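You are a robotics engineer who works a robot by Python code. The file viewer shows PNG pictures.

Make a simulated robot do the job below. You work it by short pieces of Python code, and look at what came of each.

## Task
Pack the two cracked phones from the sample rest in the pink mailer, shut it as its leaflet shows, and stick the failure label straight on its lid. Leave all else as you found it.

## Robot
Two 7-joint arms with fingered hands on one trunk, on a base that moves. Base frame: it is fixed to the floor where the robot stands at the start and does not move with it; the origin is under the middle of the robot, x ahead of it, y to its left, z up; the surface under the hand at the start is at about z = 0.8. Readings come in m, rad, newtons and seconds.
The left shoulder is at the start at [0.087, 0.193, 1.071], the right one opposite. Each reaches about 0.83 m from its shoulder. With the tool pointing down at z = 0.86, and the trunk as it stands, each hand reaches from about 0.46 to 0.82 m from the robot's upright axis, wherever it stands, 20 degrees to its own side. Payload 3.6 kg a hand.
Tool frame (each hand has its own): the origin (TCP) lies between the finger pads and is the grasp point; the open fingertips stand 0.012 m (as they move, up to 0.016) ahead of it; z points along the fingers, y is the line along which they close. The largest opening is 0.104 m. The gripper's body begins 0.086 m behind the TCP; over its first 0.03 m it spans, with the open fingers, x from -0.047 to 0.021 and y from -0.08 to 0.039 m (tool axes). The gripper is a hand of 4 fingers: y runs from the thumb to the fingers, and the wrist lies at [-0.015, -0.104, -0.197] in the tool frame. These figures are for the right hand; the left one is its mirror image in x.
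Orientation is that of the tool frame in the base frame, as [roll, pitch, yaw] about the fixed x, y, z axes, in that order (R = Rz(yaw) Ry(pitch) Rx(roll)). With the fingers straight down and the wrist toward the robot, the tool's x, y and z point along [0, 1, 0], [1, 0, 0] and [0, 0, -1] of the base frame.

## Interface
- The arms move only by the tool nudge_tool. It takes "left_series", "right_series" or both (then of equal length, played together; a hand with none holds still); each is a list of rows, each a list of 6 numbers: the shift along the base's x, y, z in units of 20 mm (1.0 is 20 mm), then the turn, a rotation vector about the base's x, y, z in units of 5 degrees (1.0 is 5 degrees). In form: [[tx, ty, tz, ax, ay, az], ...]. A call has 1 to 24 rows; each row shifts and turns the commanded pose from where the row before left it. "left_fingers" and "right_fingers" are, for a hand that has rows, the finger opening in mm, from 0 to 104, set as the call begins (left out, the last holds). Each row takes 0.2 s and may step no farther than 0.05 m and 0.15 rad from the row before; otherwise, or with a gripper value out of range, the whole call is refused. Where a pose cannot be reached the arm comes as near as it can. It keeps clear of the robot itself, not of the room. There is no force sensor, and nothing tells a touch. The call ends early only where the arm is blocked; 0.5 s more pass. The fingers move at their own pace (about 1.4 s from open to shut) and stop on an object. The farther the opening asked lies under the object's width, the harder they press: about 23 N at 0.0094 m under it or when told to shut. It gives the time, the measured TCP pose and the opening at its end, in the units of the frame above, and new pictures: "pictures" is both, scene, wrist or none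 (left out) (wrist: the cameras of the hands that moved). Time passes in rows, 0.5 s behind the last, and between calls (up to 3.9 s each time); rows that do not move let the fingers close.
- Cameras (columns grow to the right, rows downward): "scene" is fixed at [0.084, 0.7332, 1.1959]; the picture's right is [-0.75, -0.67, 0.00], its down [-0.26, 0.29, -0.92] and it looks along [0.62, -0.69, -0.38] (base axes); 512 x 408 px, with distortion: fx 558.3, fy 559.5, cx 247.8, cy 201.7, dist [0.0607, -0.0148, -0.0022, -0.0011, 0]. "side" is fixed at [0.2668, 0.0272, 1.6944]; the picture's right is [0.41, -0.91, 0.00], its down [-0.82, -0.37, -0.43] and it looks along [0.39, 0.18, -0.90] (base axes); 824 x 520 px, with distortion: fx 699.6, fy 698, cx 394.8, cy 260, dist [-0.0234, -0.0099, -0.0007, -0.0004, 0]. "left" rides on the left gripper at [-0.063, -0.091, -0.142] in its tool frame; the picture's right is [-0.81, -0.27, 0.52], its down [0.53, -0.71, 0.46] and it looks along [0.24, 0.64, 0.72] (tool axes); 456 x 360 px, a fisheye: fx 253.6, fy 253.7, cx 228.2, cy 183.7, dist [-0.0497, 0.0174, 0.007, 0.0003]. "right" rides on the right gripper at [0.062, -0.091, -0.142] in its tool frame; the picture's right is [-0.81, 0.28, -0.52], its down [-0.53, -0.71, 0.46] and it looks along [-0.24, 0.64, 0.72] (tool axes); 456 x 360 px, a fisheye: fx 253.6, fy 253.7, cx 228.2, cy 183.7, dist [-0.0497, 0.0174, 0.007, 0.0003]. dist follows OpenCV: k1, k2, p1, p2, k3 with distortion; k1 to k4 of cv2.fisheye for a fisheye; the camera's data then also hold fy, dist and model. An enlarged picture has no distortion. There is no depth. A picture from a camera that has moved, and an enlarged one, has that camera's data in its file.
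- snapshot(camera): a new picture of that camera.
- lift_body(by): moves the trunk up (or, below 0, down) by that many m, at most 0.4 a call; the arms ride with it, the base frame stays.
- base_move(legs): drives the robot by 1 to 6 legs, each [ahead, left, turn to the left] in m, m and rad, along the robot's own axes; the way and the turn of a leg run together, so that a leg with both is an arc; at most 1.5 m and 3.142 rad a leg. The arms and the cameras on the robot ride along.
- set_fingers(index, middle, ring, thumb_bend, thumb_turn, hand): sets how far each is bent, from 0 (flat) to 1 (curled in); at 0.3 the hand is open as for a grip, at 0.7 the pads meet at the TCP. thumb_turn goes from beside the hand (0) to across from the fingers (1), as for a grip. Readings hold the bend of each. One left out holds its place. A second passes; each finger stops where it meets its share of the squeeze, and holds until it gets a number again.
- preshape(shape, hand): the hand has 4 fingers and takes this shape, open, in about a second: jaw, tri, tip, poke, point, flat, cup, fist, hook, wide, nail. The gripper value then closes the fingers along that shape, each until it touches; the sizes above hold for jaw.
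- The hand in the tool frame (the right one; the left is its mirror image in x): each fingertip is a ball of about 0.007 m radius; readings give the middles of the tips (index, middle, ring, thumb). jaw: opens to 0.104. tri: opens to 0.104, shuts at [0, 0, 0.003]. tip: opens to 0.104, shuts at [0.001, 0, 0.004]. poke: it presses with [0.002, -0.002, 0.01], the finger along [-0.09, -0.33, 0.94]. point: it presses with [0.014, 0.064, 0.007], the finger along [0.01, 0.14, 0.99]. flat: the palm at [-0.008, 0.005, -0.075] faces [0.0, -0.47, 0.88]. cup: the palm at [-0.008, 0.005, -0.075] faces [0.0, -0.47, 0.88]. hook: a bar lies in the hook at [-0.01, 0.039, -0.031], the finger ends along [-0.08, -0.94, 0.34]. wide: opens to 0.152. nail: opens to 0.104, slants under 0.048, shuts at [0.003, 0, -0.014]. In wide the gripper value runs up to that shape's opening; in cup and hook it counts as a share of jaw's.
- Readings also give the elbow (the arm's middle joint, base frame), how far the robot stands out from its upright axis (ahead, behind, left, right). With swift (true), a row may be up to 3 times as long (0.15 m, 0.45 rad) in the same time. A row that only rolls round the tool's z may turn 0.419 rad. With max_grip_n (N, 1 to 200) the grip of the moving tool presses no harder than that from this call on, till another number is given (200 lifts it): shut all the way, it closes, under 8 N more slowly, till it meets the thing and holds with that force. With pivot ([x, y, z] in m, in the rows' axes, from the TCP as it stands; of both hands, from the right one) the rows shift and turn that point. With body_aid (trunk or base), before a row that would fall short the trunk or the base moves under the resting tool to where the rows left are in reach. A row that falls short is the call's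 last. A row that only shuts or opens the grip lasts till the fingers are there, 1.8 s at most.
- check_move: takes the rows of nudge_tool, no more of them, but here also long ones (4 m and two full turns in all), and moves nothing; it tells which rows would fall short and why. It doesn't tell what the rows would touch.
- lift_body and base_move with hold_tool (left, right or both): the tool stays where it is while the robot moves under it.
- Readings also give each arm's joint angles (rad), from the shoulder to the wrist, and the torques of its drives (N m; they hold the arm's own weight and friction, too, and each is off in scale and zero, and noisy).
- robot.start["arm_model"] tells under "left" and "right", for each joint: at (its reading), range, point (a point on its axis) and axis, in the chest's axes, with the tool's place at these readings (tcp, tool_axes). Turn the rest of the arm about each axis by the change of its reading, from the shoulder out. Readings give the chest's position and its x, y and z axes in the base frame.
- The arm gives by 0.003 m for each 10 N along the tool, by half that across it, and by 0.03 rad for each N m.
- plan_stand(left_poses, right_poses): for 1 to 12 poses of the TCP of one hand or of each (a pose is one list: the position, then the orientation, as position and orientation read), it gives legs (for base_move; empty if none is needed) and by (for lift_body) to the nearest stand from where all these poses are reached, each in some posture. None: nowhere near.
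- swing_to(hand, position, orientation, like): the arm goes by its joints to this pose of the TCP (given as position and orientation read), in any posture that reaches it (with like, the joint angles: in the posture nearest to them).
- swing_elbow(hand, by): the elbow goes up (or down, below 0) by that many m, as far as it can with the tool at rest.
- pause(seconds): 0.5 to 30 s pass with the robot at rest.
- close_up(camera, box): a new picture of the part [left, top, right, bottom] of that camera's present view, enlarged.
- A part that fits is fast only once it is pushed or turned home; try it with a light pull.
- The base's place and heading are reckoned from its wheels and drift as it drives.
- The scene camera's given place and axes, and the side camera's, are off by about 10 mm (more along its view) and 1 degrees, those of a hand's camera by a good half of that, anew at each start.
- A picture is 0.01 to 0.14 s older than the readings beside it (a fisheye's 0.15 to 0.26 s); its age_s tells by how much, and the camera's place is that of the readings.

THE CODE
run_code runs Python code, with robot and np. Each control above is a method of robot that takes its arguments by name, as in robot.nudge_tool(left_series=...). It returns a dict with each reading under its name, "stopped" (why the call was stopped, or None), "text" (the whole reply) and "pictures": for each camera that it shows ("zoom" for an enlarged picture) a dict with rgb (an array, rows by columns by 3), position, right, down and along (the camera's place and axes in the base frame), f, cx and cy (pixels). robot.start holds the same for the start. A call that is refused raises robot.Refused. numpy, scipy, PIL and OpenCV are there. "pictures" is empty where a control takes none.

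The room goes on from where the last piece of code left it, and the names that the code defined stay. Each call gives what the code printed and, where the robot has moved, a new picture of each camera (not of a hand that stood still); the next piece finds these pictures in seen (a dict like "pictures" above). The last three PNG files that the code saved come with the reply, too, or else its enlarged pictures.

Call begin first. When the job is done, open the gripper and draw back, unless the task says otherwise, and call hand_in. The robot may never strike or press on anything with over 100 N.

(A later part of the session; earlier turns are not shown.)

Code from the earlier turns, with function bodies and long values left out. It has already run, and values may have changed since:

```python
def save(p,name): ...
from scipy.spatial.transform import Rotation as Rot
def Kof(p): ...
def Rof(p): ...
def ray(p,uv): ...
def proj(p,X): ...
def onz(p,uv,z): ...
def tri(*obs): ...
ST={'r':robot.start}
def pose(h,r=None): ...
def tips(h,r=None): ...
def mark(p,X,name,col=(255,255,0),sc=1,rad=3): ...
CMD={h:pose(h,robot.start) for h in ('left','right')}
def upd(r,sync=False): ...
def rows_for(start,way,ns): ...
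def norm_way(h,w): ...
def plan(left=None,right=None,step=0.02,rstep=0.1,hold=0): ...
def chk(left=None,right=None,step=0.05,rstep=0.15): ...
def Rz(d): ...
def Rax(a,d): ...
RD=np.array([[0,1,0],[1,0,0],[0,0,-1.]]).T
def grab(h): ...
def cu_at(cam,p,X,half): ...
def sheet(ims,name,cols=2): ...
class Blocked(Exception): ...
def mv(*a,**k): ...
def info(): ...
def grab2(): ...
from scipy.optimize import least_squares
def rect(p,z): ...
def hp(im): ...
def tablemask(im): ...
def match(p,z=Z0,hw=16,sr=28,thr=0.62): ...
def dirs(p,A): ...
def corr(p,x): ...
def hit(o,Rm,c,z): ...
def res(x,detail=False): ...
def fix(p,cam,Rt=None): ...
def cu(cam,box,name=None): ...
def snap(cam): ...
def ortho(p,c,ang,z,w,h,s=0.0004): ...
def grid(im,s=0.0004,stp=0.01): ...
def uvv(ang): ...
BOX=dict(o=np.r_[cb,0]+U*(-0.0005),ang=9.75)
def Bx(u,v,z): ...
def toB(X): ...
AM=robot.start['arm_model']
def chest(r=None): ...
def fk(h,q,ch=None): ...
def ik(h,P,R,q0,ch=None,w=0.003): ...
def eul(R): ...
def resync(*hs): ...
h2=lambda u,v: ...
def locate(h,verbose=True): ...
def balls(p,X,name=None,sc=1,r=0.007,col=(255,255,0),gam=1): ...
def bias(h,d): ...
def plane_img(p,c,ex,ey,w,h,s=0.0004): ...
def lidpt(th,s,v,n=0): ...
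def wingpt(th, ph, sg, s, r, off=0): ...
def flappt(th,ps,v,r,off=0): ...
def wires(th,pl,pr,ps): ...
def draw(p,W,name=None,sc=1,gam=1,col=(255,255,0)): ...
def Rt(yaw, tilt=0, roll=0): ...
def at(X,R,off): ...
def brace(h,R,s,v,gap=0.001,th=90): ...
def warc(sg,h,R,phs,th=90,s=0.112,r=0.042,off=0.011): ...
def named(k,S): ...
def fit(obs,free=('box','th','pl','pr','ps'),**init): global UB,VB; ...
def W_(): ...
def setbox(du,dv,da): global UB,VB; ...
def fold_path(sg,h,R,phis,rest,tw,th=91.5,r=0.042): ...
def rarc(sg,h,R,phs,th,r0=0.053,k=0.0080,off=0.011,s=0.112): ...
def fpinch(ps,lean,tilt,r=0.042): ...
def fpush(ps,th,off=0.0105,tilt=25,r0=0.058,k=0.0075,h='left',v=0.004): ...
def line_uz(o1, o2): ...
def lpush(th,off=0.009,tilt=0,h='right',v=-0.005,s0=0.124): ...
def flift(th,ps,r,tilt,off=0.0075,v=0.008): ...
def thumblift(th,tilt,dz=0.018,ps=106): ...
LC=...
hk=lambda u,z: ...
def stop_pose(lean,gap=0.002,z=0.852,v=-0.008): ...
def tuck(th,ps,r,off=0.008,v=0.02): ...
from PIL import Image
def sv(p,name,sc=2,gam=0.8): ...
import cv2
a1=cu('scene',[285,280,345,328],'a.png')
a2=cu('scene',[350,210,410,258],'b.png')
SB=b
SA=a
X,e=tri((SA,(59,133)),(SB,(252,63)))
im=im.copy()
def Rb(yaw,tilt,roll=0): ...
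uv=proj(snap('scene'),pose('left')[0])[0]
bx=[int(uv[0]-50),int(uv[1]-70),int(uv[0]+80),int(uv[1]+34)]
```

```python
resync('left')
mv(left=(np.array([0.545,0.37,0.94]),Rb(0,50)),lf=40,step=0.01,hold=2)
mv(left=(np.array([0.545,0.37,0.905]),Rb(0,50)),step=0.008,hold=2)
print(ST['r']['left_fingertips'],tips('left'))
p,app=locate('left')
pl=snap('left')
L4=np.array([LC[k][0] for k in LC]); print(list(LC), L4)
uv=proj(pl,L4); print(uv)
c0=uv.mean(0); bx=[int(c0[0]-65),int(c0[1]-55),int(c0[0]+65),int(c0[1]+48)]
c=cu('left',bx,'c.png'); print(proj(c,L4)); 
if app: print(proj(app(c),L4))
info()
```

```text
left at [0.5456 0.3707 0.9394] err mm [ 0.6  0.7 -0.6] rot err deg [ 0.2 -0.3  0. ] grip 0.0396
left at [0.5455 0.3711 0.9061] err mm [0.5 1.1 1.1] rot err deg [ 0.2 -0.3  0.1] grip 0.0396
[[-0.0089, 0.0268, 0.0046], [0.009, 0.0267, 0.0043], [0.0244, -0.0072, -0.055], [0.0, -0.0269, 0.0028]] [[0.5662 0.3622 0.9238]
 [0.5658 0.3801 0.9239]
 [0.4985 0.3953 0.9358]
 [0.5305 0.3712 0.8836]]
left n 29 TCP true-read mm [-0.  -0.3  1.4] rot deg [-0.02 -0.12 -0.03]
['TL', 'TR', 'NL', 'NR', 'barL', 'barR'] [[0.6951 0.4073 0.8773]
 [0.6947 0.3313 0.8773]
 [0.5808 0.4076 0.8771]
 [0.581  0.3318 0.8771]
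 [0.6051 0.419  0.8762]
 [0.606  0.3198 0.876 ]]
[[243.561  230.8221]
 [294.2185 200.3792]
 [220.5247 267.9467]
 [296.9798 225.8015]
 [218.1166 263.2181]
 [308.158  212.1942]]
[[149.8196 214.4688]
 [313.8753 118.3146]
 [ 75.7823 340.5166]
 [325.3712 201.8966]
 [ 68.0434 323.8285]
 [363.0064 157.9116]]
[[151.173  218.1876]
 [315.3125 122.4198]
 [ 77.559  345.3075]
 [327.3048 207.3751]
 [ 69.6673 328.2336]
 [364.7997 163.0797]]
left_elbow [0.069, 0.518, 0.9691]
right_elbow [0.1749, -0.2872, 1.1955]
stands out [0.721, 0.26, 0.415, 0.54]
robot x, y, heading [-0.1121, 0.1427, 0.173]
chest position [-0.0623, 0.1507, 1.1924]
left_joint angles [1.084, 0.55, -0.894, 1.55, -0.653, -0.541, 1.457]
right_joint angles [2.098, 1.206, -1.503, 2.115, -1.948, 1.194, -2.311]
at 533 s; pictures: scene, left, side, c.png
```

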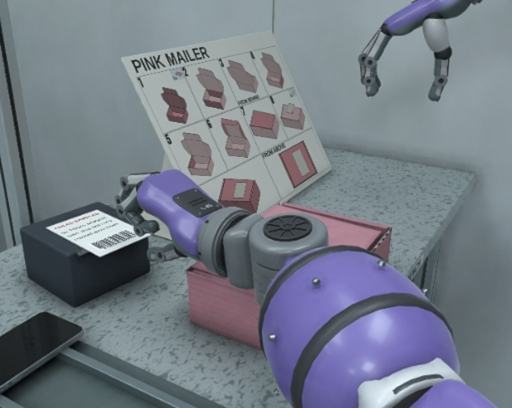

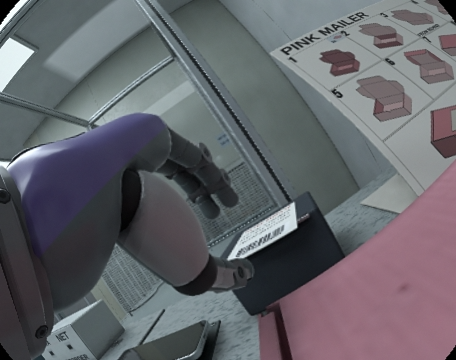

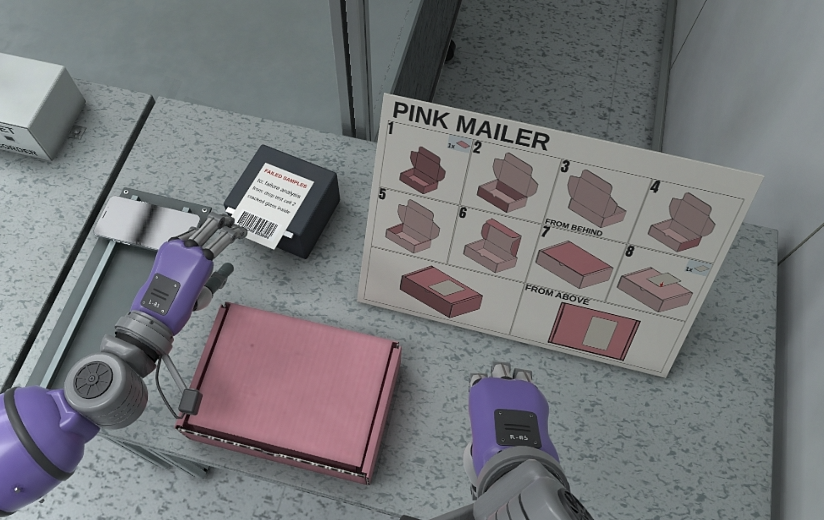

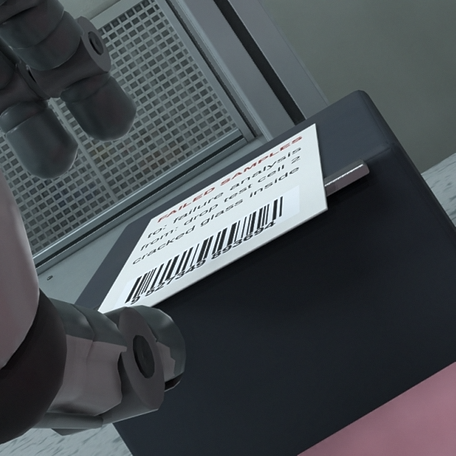

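```python
mv(left=[(np.array([0.555,0.369,0.882]),Rb(0,50)),(np.array([0.575,0.369,0.882]),Rb(0,50))],step=0.005,hold=1)
mv(left=(np.array([0.594,0.369,0.882]),Rb(0,50)),step=0.004,hold=2)
print(tips('left'))
def views(names='abc'):
    P=pose('left')[0]
    out=[]
    uv=proj(snap('scene'),P+np.array([0.03,0,0]))[0]
    out.append(cu('scene',[int(max(0,uv[0]-65)),int(uv[1]-55),int(max(0,uv[0]-65)+130),int(uv[1]+49)],'a.png'))
    out.append(cu('left',[180,140,330,290],'b.png'))
    uv=proj(snap('right'),P+np.array([0.03,0,0]))[0]
    x0=int(np.clip(uv[0]-45,0,456-90)); y0=int(np.clip(uv[1]-40,0,360-80))
    out.append(cu('right',[x0,y0,x0+90,y0+80],'c.png'))
    return out
V=views()
```

```text
left at [0.5746 0.3708 0.8835] err mm [-0.4  1.8  1.5] rot err deg [ 0.2 -0.3  0. ] grip 0.0396
left at [0.5925 0.3688 0.8838] err mm [-1.5 -0.2  1.8] rot err deg [ 0.2 -0.3  0.1] grip 0.0396
[[0.6132 0.3599 0.9015]
 [0.6128 0.3778 0.9016]
 [0.5455 0.393  0.9135]
 [0.5775 0.3689 0.8613]]
at 537 s; pictures: scene, left, side, a.png, b.png, c.png
```

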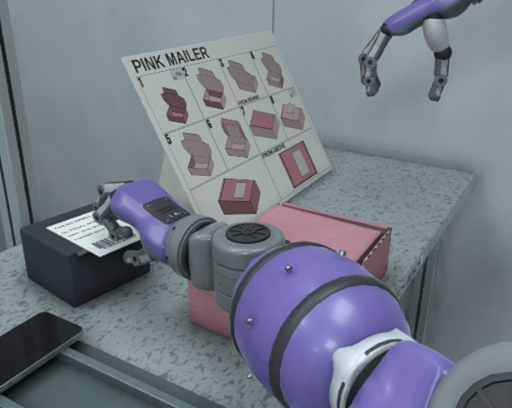

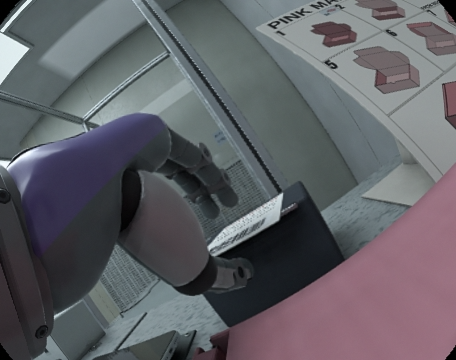

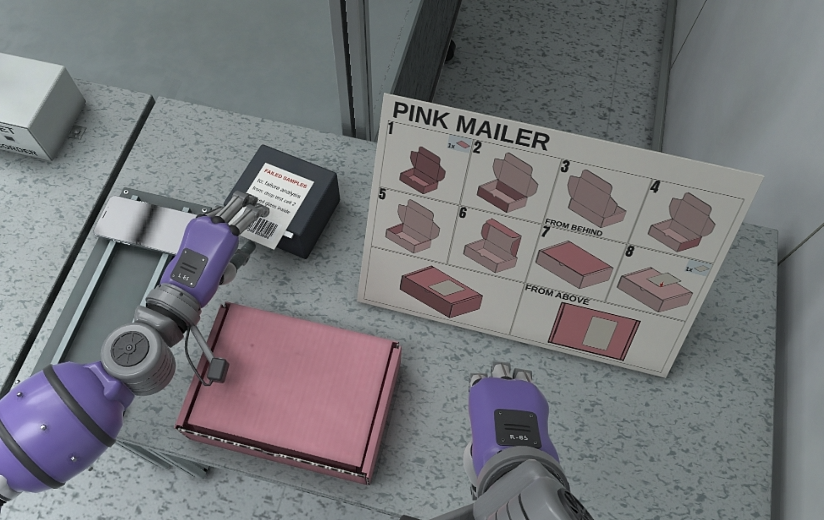

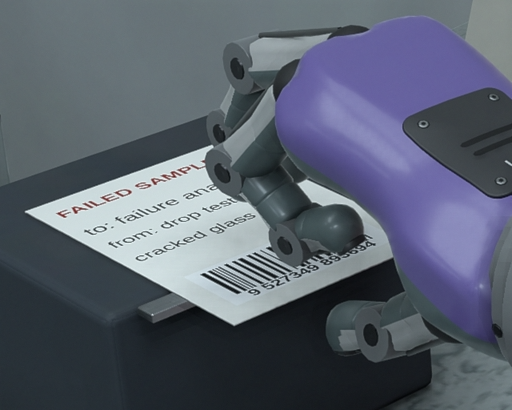

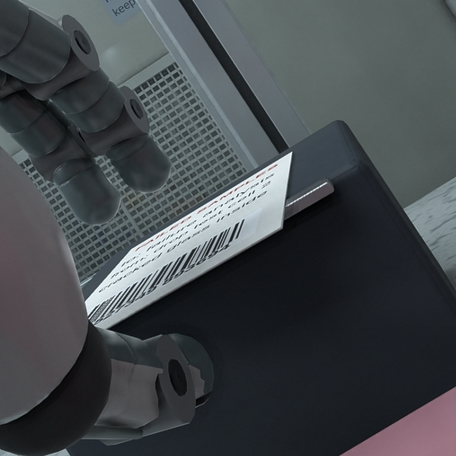

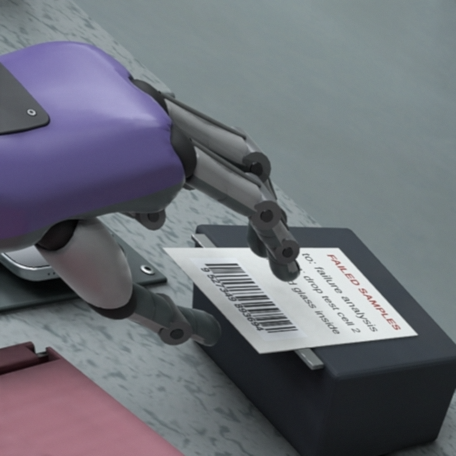

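```python
mv(left=(np.array([0.598,0.369,0.880]),Rb(0,50)),step=0.002,hold=1)
mv(left=(None,None),lf=24,hold=3)
mv(left=(None,None),lf=12,hold=3,max_grip_n=6)
print(tips('left'),ST['r']['left_fingertips'])
V=views()
```

```text
left at [0.5982 0.3692 0.8812] err mm [0.2 0.2 1.2] rot err deg [ 0.2 -0.3  0. ] grip 0.0396
left at [0.5981 0.3693 0.8814] err mm [0.1 0.3 1.4] rot err deg [ 0.2 -0.3  0.1] grip 0.0239
left at [0.5981 0.3692 0.8814] err mm [0.1 0.2 1.4] rot err deg [ 0.2 -0.3  0.1] grip 0.0103
[[0.6097 0.3622 0.8884]
 [0.6091 0.3789 0.8893]
 [0.5507 0.3941 0.9113]
 [0.5915 0.3686 0.8679]] [[-0.007, 0.0128, 0.0045], [0.0097, 0.0131, 0.0035], [0.0251, -0.0073, -0.0555], [-0.0006, -0.0146, 0.0035]]
at 541 s; pictures: scene, left, side, a.png, b.png, c.png
```

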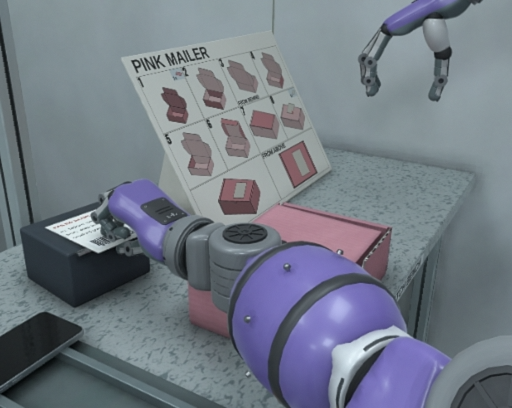

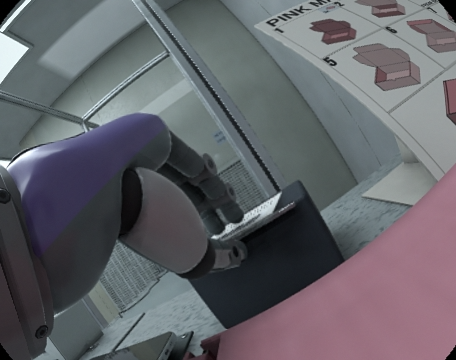

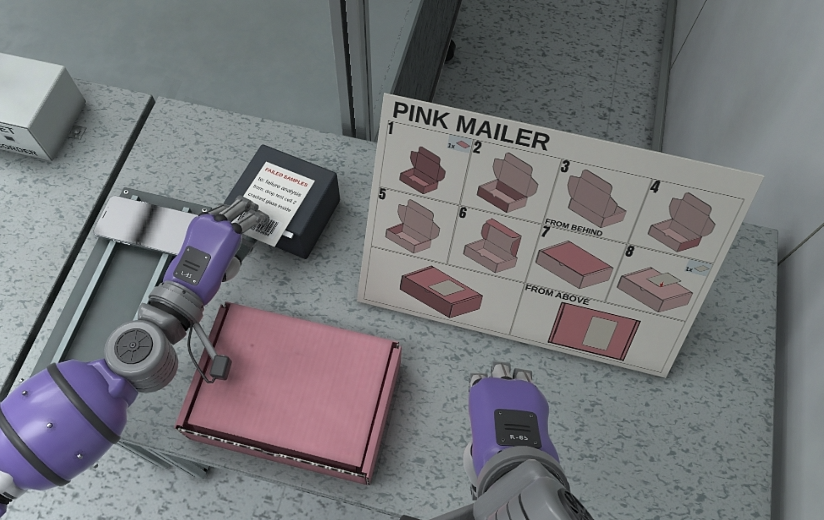

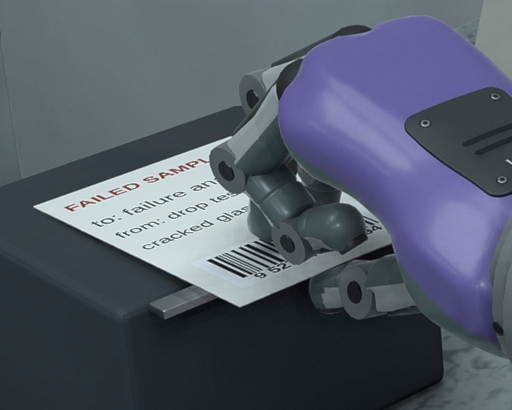

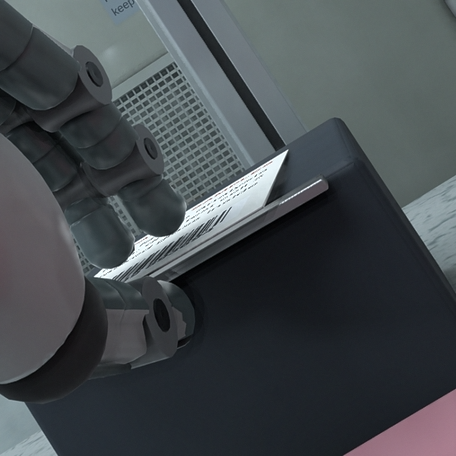

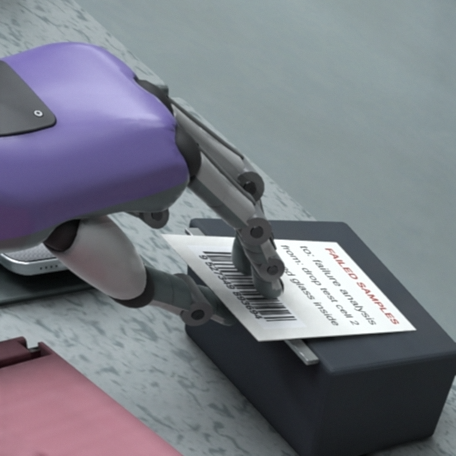

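```python
sd=cu('side',[215,150,335,260],'d.png')
pr,appr=locate('right')
Vr=appr(V[2]) if appr else V[2]
print('NL',tri((V[0],(241,307)),(Vr,(164,235))))
print('NR',tri((app(V[1]),(265,204)),(Vr,(258,341))))
print('TR',tri((app(V[1]),(288,150)),(Vr,(417,331))))
print('TL',onz(V[0],(33,206),0.8773))
uv=proj(snap('right'),np.array([0.635,0.34,0.88]))[0]
e=cu('right',[int(uv[0]-30),int(uv[1]-24),int(uv[0]+30),int(uv[1]+24)],'e.png')
uv=proj(snap('scene'),np.array([0.635,0.40,0.88]))[0]
f=cu('scene',[int(uv[0]-42),int(uv[1]-34),int(uv[0]+43),int(uv[1]+34)],'f.png')
```

```text
right n 266 TCP true-read mm [-0.2  1.1  0.3] rot deg [ 0.02 -0.07  0.11]
NL (array([0.5852, 0.4064, 0.8802]), [0.0006, 0.0006])
NR (array([0.5831, 0.331 , 0.8813]), [0.0004, 0.0004])
TR (array([0.6986, 0.3311, 0.8761]), [0.0008, 0.0008])
TL [0.6967 0.4076 0.8773]
at 541 s; pictures: d.png, e.png, f.png
```

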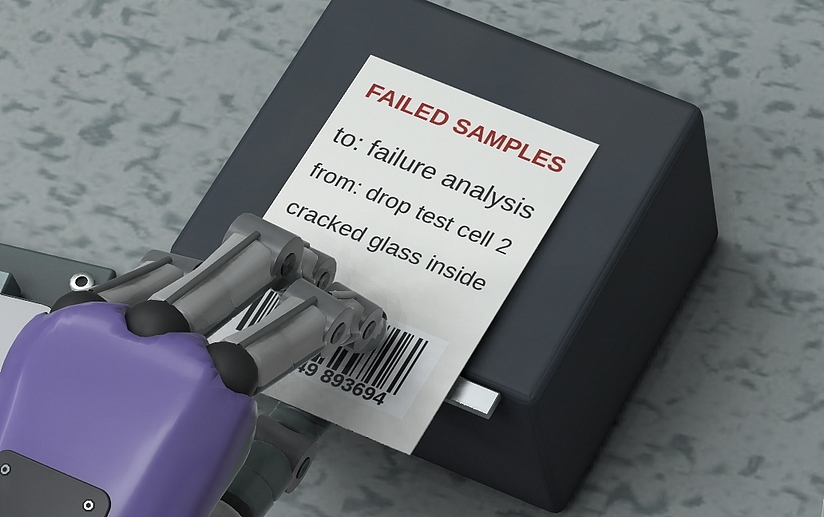

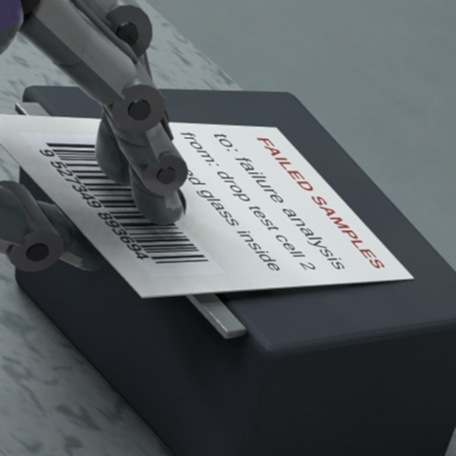

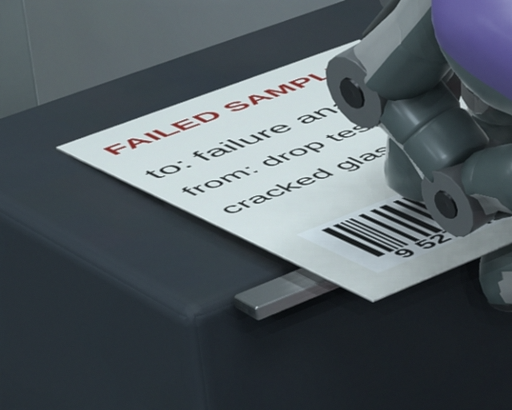

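```python
mv(left=(None,None),lf=0,hold=8,max_grip_n=4)
print(tips('left'),ST['r']['left_fingertips'],ST['r']['left_bend'])
V=views()
```

```text
left at [0.5982 0.3694 0.8821] err mm [0.2 0.4 2.1] rot err deg [ 0.2 -0.5  0.1] grip 0.0039
[[0.6066 0.3611 0.8856]
 [0.6078 0.3773 0.8869]
 [0.5464 0.3936 0.9164]
 [0.5941 0.369  0.8725]] [[-0.0083, 0.008, 0.0042], [0.0079, 0.0098, 0.0044], [0.0244, -0.0065, -0.0617], [-0.0004, -0.01, 0.003]] [0.69, 0.68, 1.0, 0.69, 1.0]
at 543 s; pictures: scene, left, side, a.png, b.png, c.png
```

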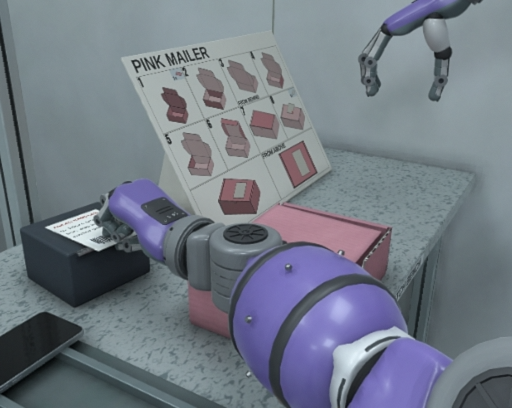

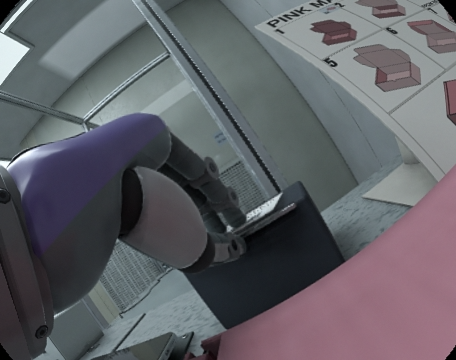

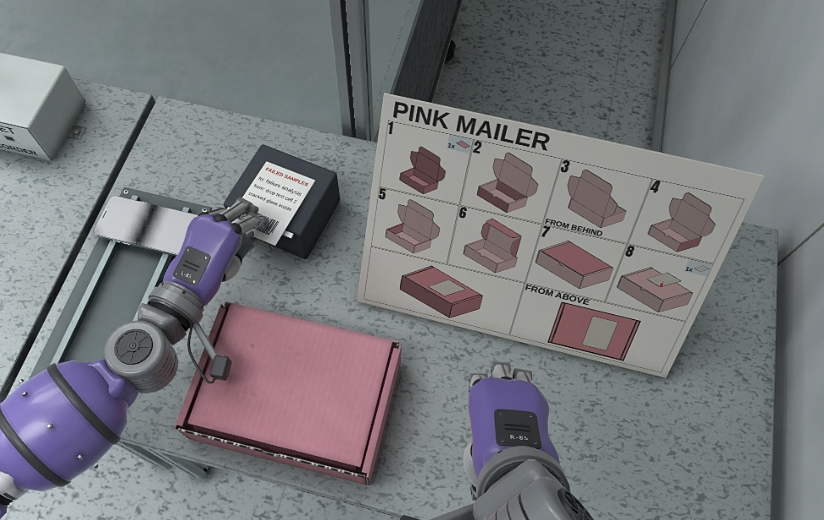

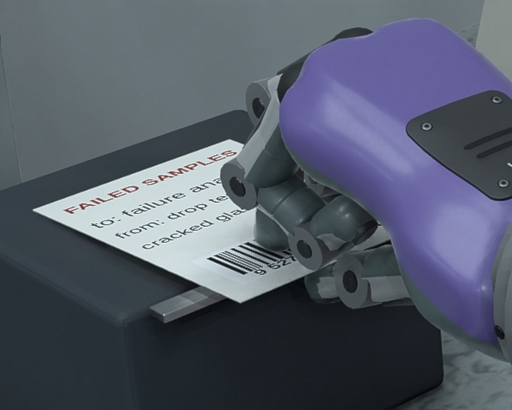

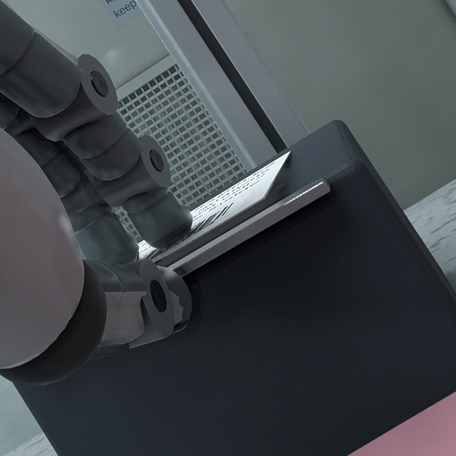

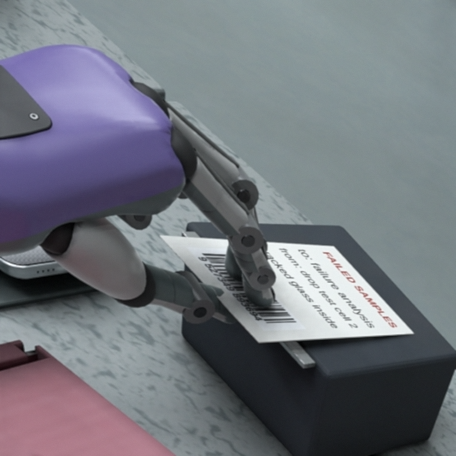

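```python
P0,R0=CMD['left']
def arc(s,t):
    d=np.array([-0.097*np.cos(np.radians(s))+0.097*np.cos(np.radians(3)),0,0.097*(np.sin(np.radians(s))-np.sin(np.radians(3)))])
    return (P0+d,Rb(0,t))
mv(left=[arc(8,51),arc(14,53),arc(20,55)],step=0.003,hold=2)
print(ST['r']['left_fingertips'],ST['r']['left_bend'])
V=views()
```

```text
left at [0.6034 0.3712 0.9102] err mm [-0.3  2.2  2.1] rot err deg [ 0.1 -0.3  0.1] grip 0.0026
[[-0.008, 0.0068, 0.004], [0.0076, 0.0068, 0.0047], [0.0245, -0.0058, -0.0639], [0.0004, -0.0074, 0.0017]] [0.7, 0.7, 1.0, 0.72, 1.0]
at 546 s; pictures: scene, left, side, a.png, b.png, c.png
```

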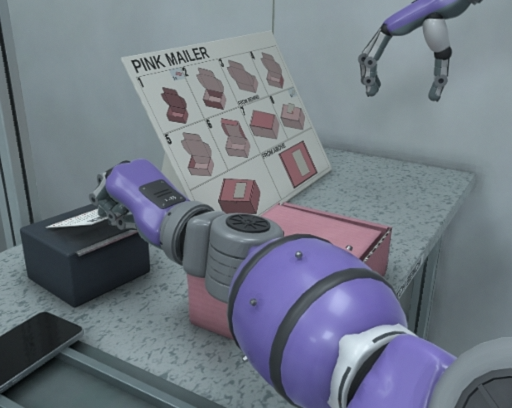

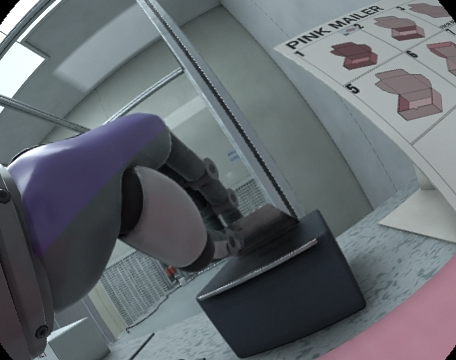

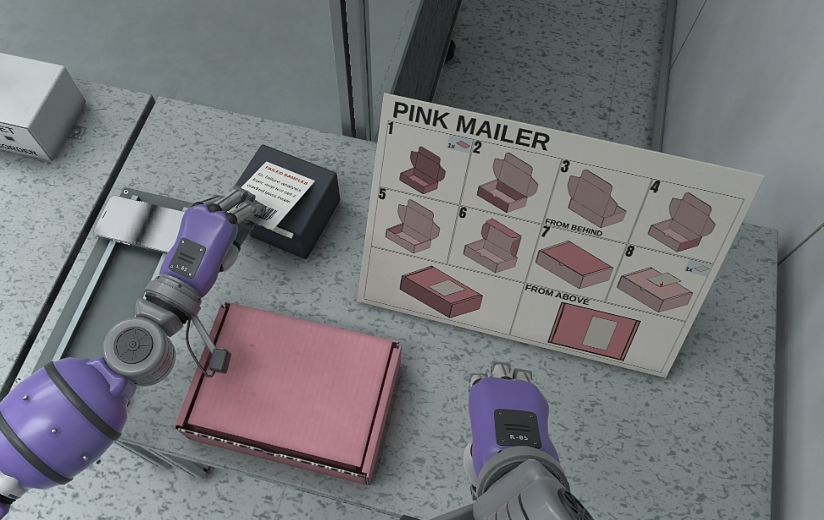

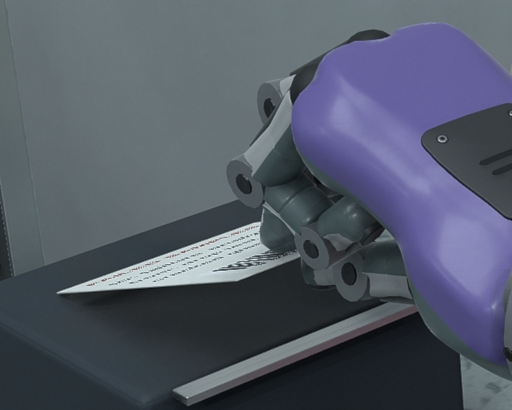

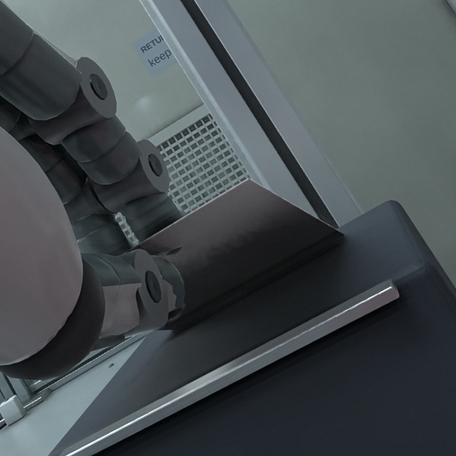

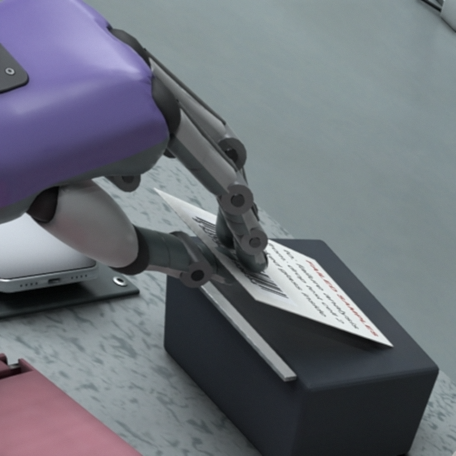

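```python
mv(left=[arc(26,57),arc(32,59),arc(38,60)],step=0.003,hold=1)
P,R=CMD['left']
mv(left=(P+np.array([0,0,0.025]),R),step=0.005,hold=2)
print(ST['r']['left_fingertips'],ST['r']['left_bend'])
V=views()
```

```text
left at [0.6196 0.3701 0.9358] err mm [1.2 1.1 1.2] rot err deg [-0.1 -0.5  0.1] grip 0.0026
left at [0.6183 0.3697 0.961 ] err mm [-0.1  0.7  1.4] rot err deg [ 0.  -0.5  0.2] grip 0.0022
[[-0.008, 0.0068, 0.004], [0.0091, 0.0067, 0.0032], [0.0245, -0.0058, -0.0639], [-0.0001, -0.006, 0.002]] [0.7, 0.7, 1.0, 0.72, 1.0]
at 550 s; pictures: scene, left, side, a.png, b.png, c.png
```

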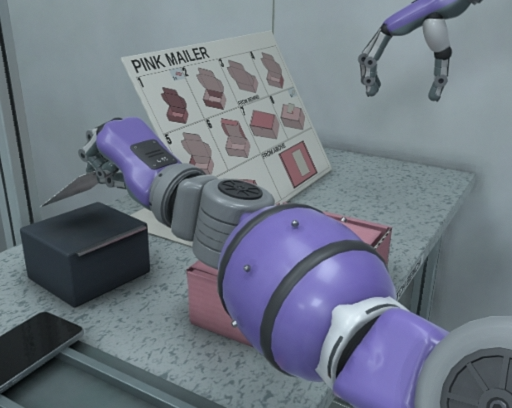

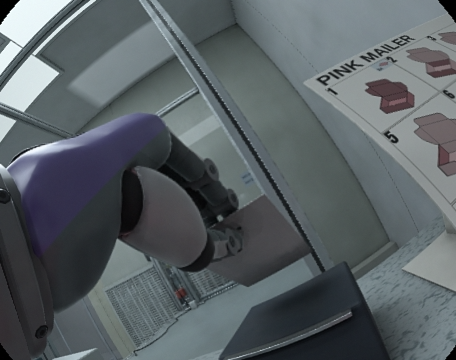

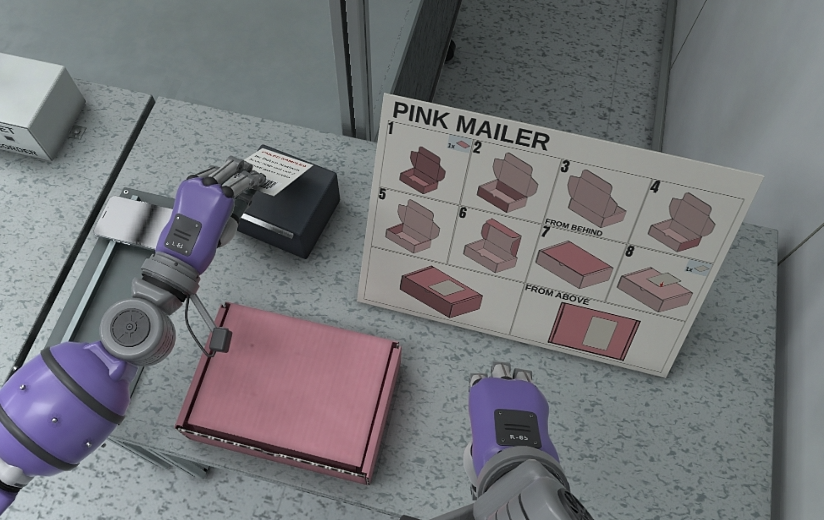

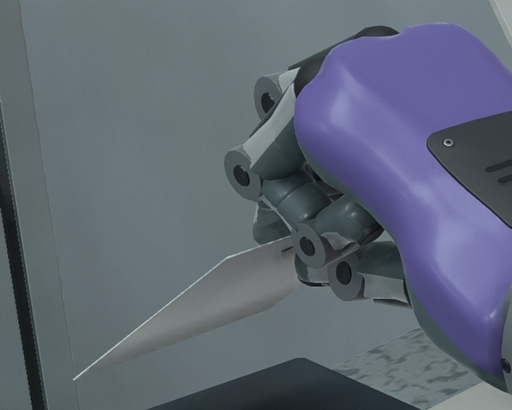

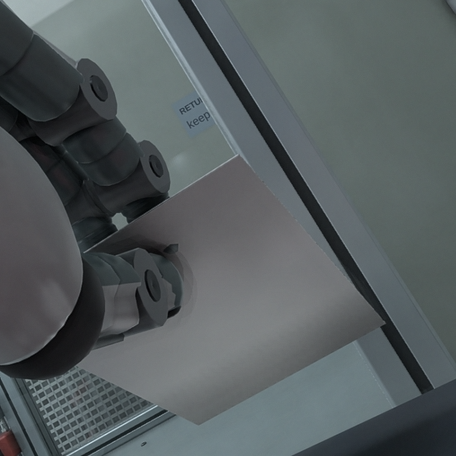

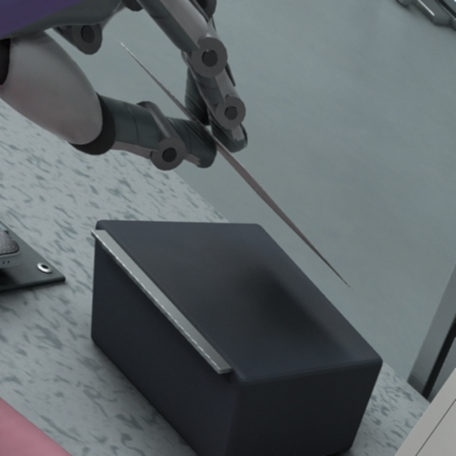

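```python
LP={'TL':(0.057,0.038),'TR':(0.057,-0.038),'NL':(-0.057,0.038),'NR':(-0.057,-0.038)}
def labfit(obs,X0,R0):
    def f(x):
        R=Rot.from_rotvec(x[3:]).as_matrix()@R0; r=[]
        for p,d,w in obs:
            for k,uv in d.items():
                X=X0+x[:3]+R@np.array([*LP[k],0]); r+=list(w*(proj(p,X)[0]-uv)/p['f']*np.linalg.norm(X-p['position'])*1000)
        return np.r_[r,x*0.01]
    s=least_squares(f,np.zeros(6),x_scale=0.01)
    print('res mm',np.round(s.fun[:-6],1))
    return X0+s.x[:3],Rot.from_rotvec(s.x[3:]).as_matrix()@R0
P,R=pose('left')
R0=np.c_[R[:,2],R[:,0],R[:,1]]; print(np.linalg.det(R0))
X0=P+R[:,2]*0.045
Vr=appr(V[2])
for obs in ([(V[1],{'NR':(238,155),'TR':(385,322),'TL':(198,424)},1),(V[0],{'NL':(227,257),'TL':(74,380)},0.5),(Vr,{'NL':(122,43),'TR':(350,287)},0.5)],[(V[1],{'NR':(238,155),'TR':(385,322),'TL':(198,424)},1)]):
    X,Rl=labfit(obs,X0,R0)
    print('centre in tool',R.T@(X-P),'\naxes in tool\n',R.T@Rl,'\nworld',X,Rot.from_matrix(Rl).as_euler('ZYX',degrees=True))
```

```text
0.9999999999999994
res mm [ 0.6 -0.6 -0.3 -0.   0.1 -0.3 -0.6  0.4 -0.8  0.5 -0.9 -0.3  0.4  1.2]
centre in tool [ 0.0011 -0.0029  0.0444] 
axes in tool
 [[ 0.0218  0.9989  0.0405]
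 [-0.0907 -0.0384  0.9951]
 [ 0.9956 -0.0254  0.0898]] 
world [0.6555 0.3709 0.9366] [ 1.706  34.7141 -1.4569]
res mm [ 0.  0.  0. -0. -0. -0.]
centre in tool [ 0.0011 -0.0042  0.0425] 
axes in tool
 [[ 0.0145  0.9992  0.0371]
 [-0.0824 -0.0358  0.996 ]
 [ 0.9965 -0.0175  0.0818]] 
world [0.6533 0.3709 0.9364] [ 1.1918 34.2399 -1.5586]
at 550 s; pictures: none, as the robot has not moved
```

```python
print(np.round(AM['left']['range'],2))
LT=(R.T@(X-P),R.T@Rl)   # label in the left tool frame
BOX['ang']=10.5; UB,VB=uvv(BOX['ang'])
def lidz(u): return 0.8712+(u-0.079)*(0.0039/0.153)
def place(s,h=0,du=0,dv=0,dyaw=0):
    "left pose with the label's far edge h above its place on the lid and slope s"
    Rl=Rz(BOX['ang']+dyaw)@Rax([0,1,0],s)
    E=Bx(0.056+du,-0.020+dv,lidz(0.056)+h)
    R=Rl@LT[1].T; return (E-Rl[:,0]*0.057-R@LT[0],R)
W=[(np.array([0.56,0.35,0.985]),Rb(2,62)),place(30,0.05,du=0.04,dv=0.05),place(30,0.03),place(30,0)]
print([np.round(toB(w[0]),3) for w in W])
print(chk(left=W))
q=np.array(ST['r']['left_joint angles'])
for w in W+[(Bx(-0.04,-0.02,0.89),W[-1][1]),(Bx(-0.08,-0.02,0.89),W[-1][1])]:
    q,e=ik('left',*w,q); print(np.round(q,2),round(e,4),np.round(fk('left',q)[2][[3,5]],3).tolist())
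for yaw,tilt in ((45,0),(60,0),(60,15),(75,0),(90,0)):
    q=np.array(ST['r']['right_joint angles'])
    w=(Bx(0.048,-0.02,0.882),Rt(yaw,tilt))
    q,e=ik('right',*w,q); print(yaw,tilt,np.round(q,2),round(e,4),np.round(fk('right',q)[2][[3,5]],3).tolist())
```

```text
[[-1.15  2.97]
 [-0.4   2.57]
 [-2.57  2.57]
 [ 0.03  2.51]
 [-2.86  2.86]
 [-2.01  2.01]
 [-3.    3.  ]]
[array([0.147, 0.097, 0.985]), array([0.01 , 0.03 , 0.971]), array([-0.03 , -0.02 ,  0.951]), array([-0.03 , -0.02 ,  0.921])]
every row is in reach
left fingertips at the last pose, as now bent (base frame): [[0.414, 0.197, 0.927], [0.411, 0.213, 0.927], [0.345, 0.219, 0.945], [0.406, 0.204, 0.916]]
[ 1.07  0.44 -0.78  1.59 -0.87 -0.56  1.49] 0.0001 [[0.08, 0.488, 0.957], [0.336, 0.357, 0.985]]
[ 0.77  0.33 -0.9   1.96 -1.15 -0.95  1.32] 0.0 [[0.014, 0.44, 0.902], [0.214, 0.24, 0.961]]
[ 0.71  0.22 -1.01  1.92 -1.31 -1.02  1.34] 0.0 [[0.002, 0.402, 0.888], [0.184, 0.184, 0.941]]
[ 0.7   0.23 -1.03  1.83 -1.38 -1.02  1.46] 0.0 [[-0.003, 0.404, 0.887], [0.184, 0.184, 0.911]]
[ 0.67  0.24 -1.06  1.76 -1.46 -1.05  1.57] 0.0 [[-0.011, 0.405, 0.885], [0.174, 0.183, 0.88]]
[ 0.6   0.26 -1.11  1.85 -1.52 -1.1   1.54] 0.0 [[-0.037, 0.408, 0.881], [0.135, 0.175, 0.88]]
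45 0 [ 1.82  0.53 -1.57  1.45 -1.86  0.8  -2.95] 0.0001 [[0.284, -0.119, 1.123], [0.437, 0.123, 1.079]]
60 0 [ 2.21  0.44 -2.21  1.52 -1.58  0.36 -2.98] 0.0294 [[0.294, -0.095, 1.219], [0.423, 0.121, 1.075]]
60 15 [ 2.28  0.4  -2.49  1.43 -2.45 -0.25 -2.02] 0.0003 [[0.293, -0.09, 1.232], [0.447, 0.069, 1.045]]
75 0 [ 2.39  0.3  -2.55  1.59 -1.59  0.02 -2.98] 0.0597 [[0.29, -0.059, 1.266], [0.408, 0.112, 1.065]]
90 0 [ 2.21  0.25 -2.55  1.07 -2.84 -0.75 -1.9 ] 0.0404 [[0.3, -0.042, 1.215], [0.503, 0.085, 1.054]]
at 550 s; pictures: scene, side
```

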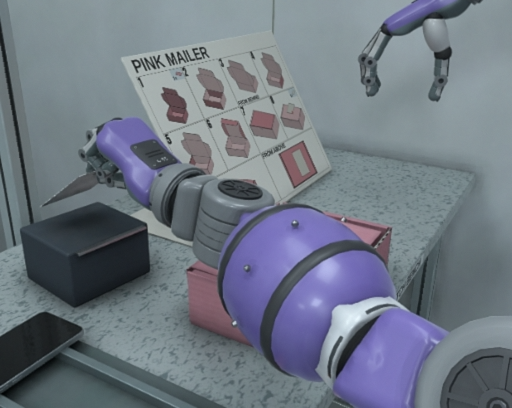

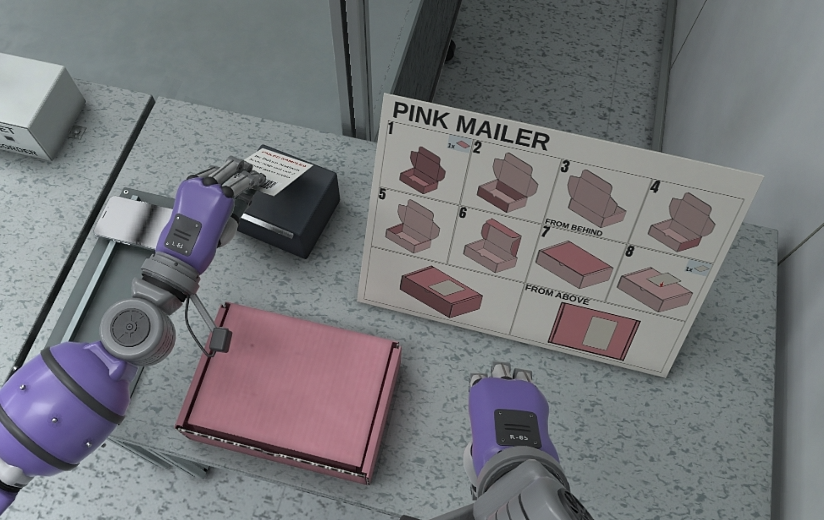

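```python
W=[(np.array([0.56,0.36,0.985]),Rb(2,62)),place(31,0.05,du=0.04,dv=0.06),place(31,0.03),place(31,0.015)]
mv(left=W,step=0.012,rstep=0.04,hold=2)
print(ST['r']['left_fingertips'],ST['r']['left_bend']); info()
def lviews():
    o={}
    o['side']=cu('side',[190,290,400,430],'a.png')
    o['left']=cu('left',[180,150,340,310],'b.png')
    uv=proj(snap('right'),Bx(0.0,-0.02,0.89))[0]
    x0=int(np.clip(uv[0]-65,0,456-130)); y0=int(np.clip(uv[1]-55,0,360-110))
    o['right']=cu('right',[x0,y0,x0+130,y0+110],'c.png')
    return o
V=lviews()
P,R=pose('left'); Xl=P+R@LT[0]; Rl=R@LT[1]
C={k:Xl+Rl@np.array([*LP[k],0]) for k in LP}
for k in C: print(k,np.round(toB(C[k]),4),{c:np.round(proj(V[c],C[k])[0]).tolist() for c in V})
```

```text
left at [0.4095 0.2028 0.9381] err mm [1.8 0.1 0.6] rot err deg [-0.1 -0.2  0.1] grip 0.0
[[-0.0077, 0.0059, 0.0038], [0.0091, 0.0067, 0.0032], [0.0245, -0.0058, -0.0639], [-0.0004, -0.0062, 0.0033]] [0.7, 0.7, 1.0, 0.71, 1.0]
left_elbow [0.0022, 0.4022, 0.8855]
right_elbow [0.1697, -0.2896, 1.1948]
stands out [0.578, 0.26, 0.302, 0.54]
robot x, y, heading [-0.1121, 0.1427, 0.173]
chest position [-0.0629, 0.1499, 1.193]
left_joint angles [0.717, 0.223, -1.021, 1.885, -1.316, -1.035, 1.379]
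right_joint angles [2.098, 1.206, -1.503, 2.115, -1.948, 1.194, -2.311]
TL [0.0579 0.0177 0.8864] {'side': [397.0, 154.0], 'left': [184.0, 352.0], 'right': [320.0, 187.0]}
TR [ 0.0581 -0.0583  0.8866] {'side': [618.0, 206.0], 'left': [351.0, 260.0], 'right': [415.0, 262.0]}
NL [-0.04    0.0177  0.9448] {'side': [272.0, 392.0], 'left': [-12.0, 258.0], 'right': [134.0, 170.0]}
NR [-0.0399 -0.0583  0.945 ] {'side': [520.0, 452.0], 'left': [218.0, 110.0], 'right': [288.0, 284.0]}
at 556 s; pictures: scene, left, side, a.png, b.png, c.png
```

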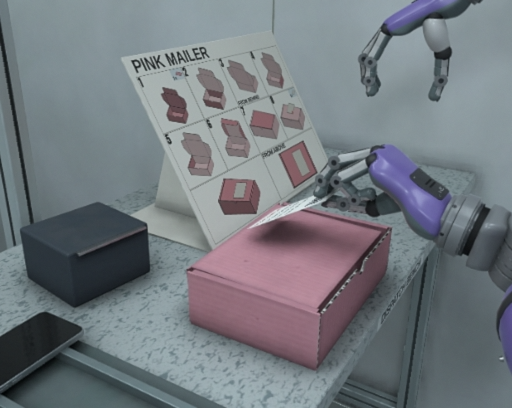

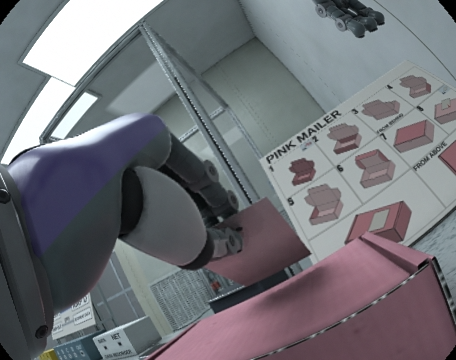

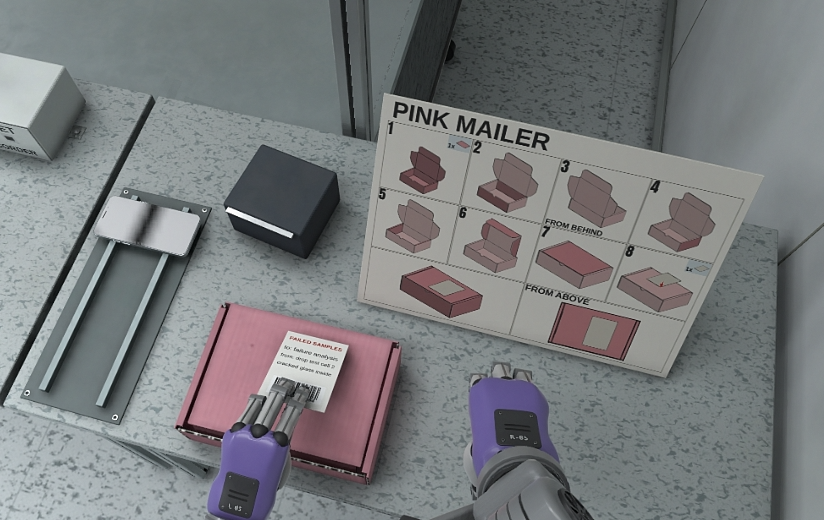

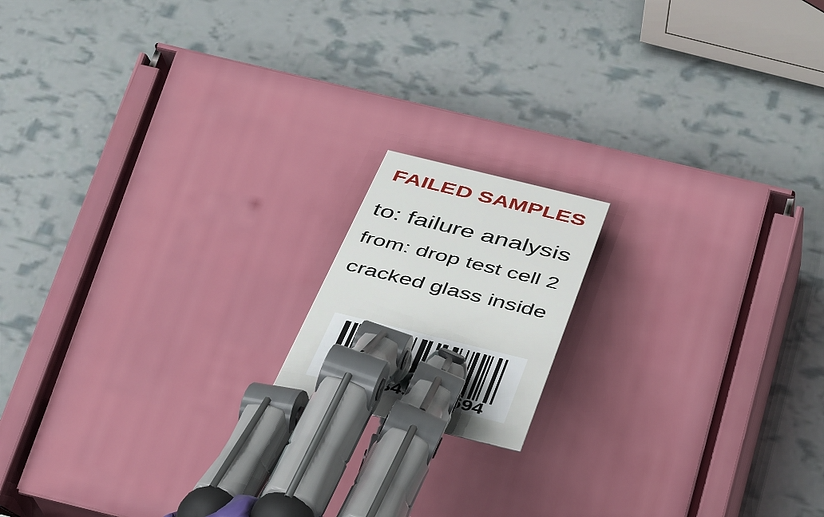

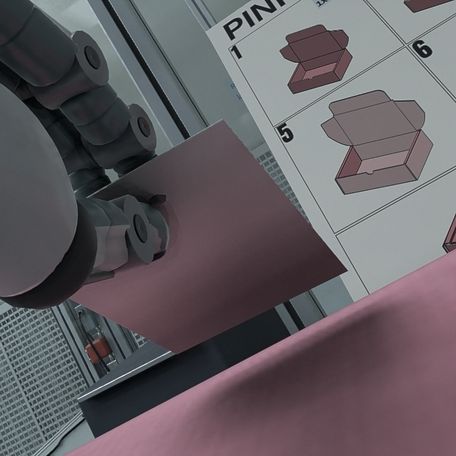

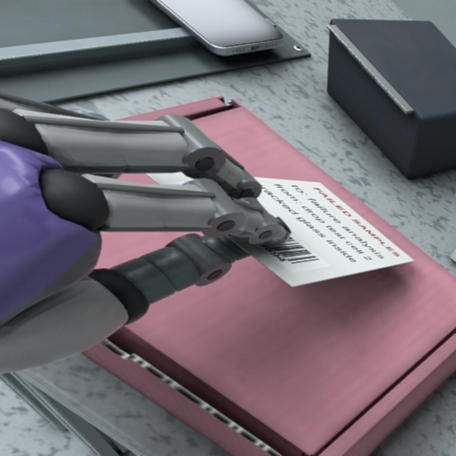

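```python
Vr=appr(V['right'])
def rep(X,Rl):
    Rb_=Rz(-BOX['ang'])@Rl
    print('centre',np.round(toB(X),4),'yaw,slope,roll',np.round(Rot.from_matrix(Rb_).as_euler('ZYX',degrees=True),2))
    for k in LP: print(' ',k,np.round(toB(X+Rl@np.array([*LP[k],0])),4))
oS=(V['side'],{'TL':(388,150),'TR':(610,204),'NR':(521,451)},1)
oL=(V['left'],{'NR':(222,120),'TR':(347,271),'TL':(178,355)},1)
oR=(Vr,{'TR':(413,260),'NR':(288,286)},1)
for obs in ([oS,oL,oR],[oS,oR],[oL]):
    X,Rl2=labfit(obs,Xl,Rl); rep(X,Rl2)
for k,uv in {'BL':(176,49),'BR':(771,187),'FL':(19,494)}.items():
    print(k,toB(onz(V['side'],uv,0.8712 if k[0]=='B' else 0.8673)))
```

```text
res mm [-0.1  0.1 -0.1 -0.5 -1.1 -0.2 -0.6  0.3 -0.3 -0.8 -0.3  0.  -0.3  1.3  1.   0.6]
centre [ 0.0098 -0.018   0.9144] yaw,slope,roll [ 1.27 30.52  1.71]
  TL [0.0586 0.0211 0.8864]
  TR [ 0.0591 -0.0549  0.8845]
  NL [-0.0396  0.0189  0.9443]
  NR [-0.039  -0.0571  0.9424]
res mm [-0.2 -0.   0.1 -0.1 -0.6  0.6  0.1  0.2  0.6 -0.2]
centre [ 0.0084 -0.0191  0.9185] yaw,slope,roll [ 1.46 30.55  2.38]
  TL [0.0573 0.0202 0.8909]
  TR [ 0.0576 -0.0558  0.8882]
  NL [-0.0408  0.0177  0.9488]
  NR [-0.0405 -0.0583  0.9461]
res mm [-0.  0. -0. -0.  0.  0.]
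centre [ 0.0117 -0.0181  0.9144] yaw,slope,roll [ 1.66 31.26  2.26]
  TL [0.0601 0.0213 0.8861]
  TR [ 0.0607 -0.0546  0.8836]
  NL [-0.0373  0.0185  0.9453]
  NR [-0.0367 -0.0574  0.9427]
BL [0.0816 0.1067 0.8712]
BR [ 0.0816 -0.1041  0.8712]
FL [-0.0743  0.1053  0.8673]
at 556 s; pictures: none, as the robot has not moved
```

```python
X,Rl2=labfit([oS,oL,oR],Xl,Rl)
P,R=pose('left'); LT=(R.T@(X-P),R.T@Rl2)
mv(left=[place(30,0.010,dv=0.001),place(29,0.002,dv=0.001)],step=0.003,rstep=0.02,hold=2)
V=lviews()
def pred():
    P,R=pose('left'); Xl=P+R@LT[0]; Rl=R@LT[1]
    C={k:Xl+Rl@np.array([*LP[k],0]) for k in LP}
    for k in C: print(k,np.round(toB(C[k]),4),{c:np.round(proj(V[c],C[k])[0]).tolist() for c in V})
    return Xl,Rl
Xl,Rl=pred()
```

```text
res mm [-0.1  0.1 -0.1 -0.5 -1.1 -0.2 -0.6  0.3 -0.3 -0.8 -0.3  0.  -0.3  1.3  1.   0.6]
left at [0.4066 0.2028 0.9226] err mm [ 1.3  0.9 -0.4] rot err deg [ 0.4 -0.2  0.3] grip 0.0
TL [0.0575 0.0204 0.873 ] {'side': [394.0, 168.0], 'left': [177.0, 360.0], 'right': [316.0, 202.0]}
TR [ 0.0579 -0.0556  0.8725] {'side': [613.0, 218.0], 'left': [346.0, 274.0], 'right': [408.0, 275.0]}
NL [-0.0425  0.0195  0.9277] {'side': [273.0, 413.0], 'left': [-13.0, 267.0], 'right': [136.0, 201.0]}
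NR [-0.0421 -0.0565  0.9272] {'side': [517.0, 472.0], 'left': [221.0, 128.0], 'right': [282.0, 309.0]}
at 558 s; pictures: scene, left, side, a.png, b.png, c.png
```

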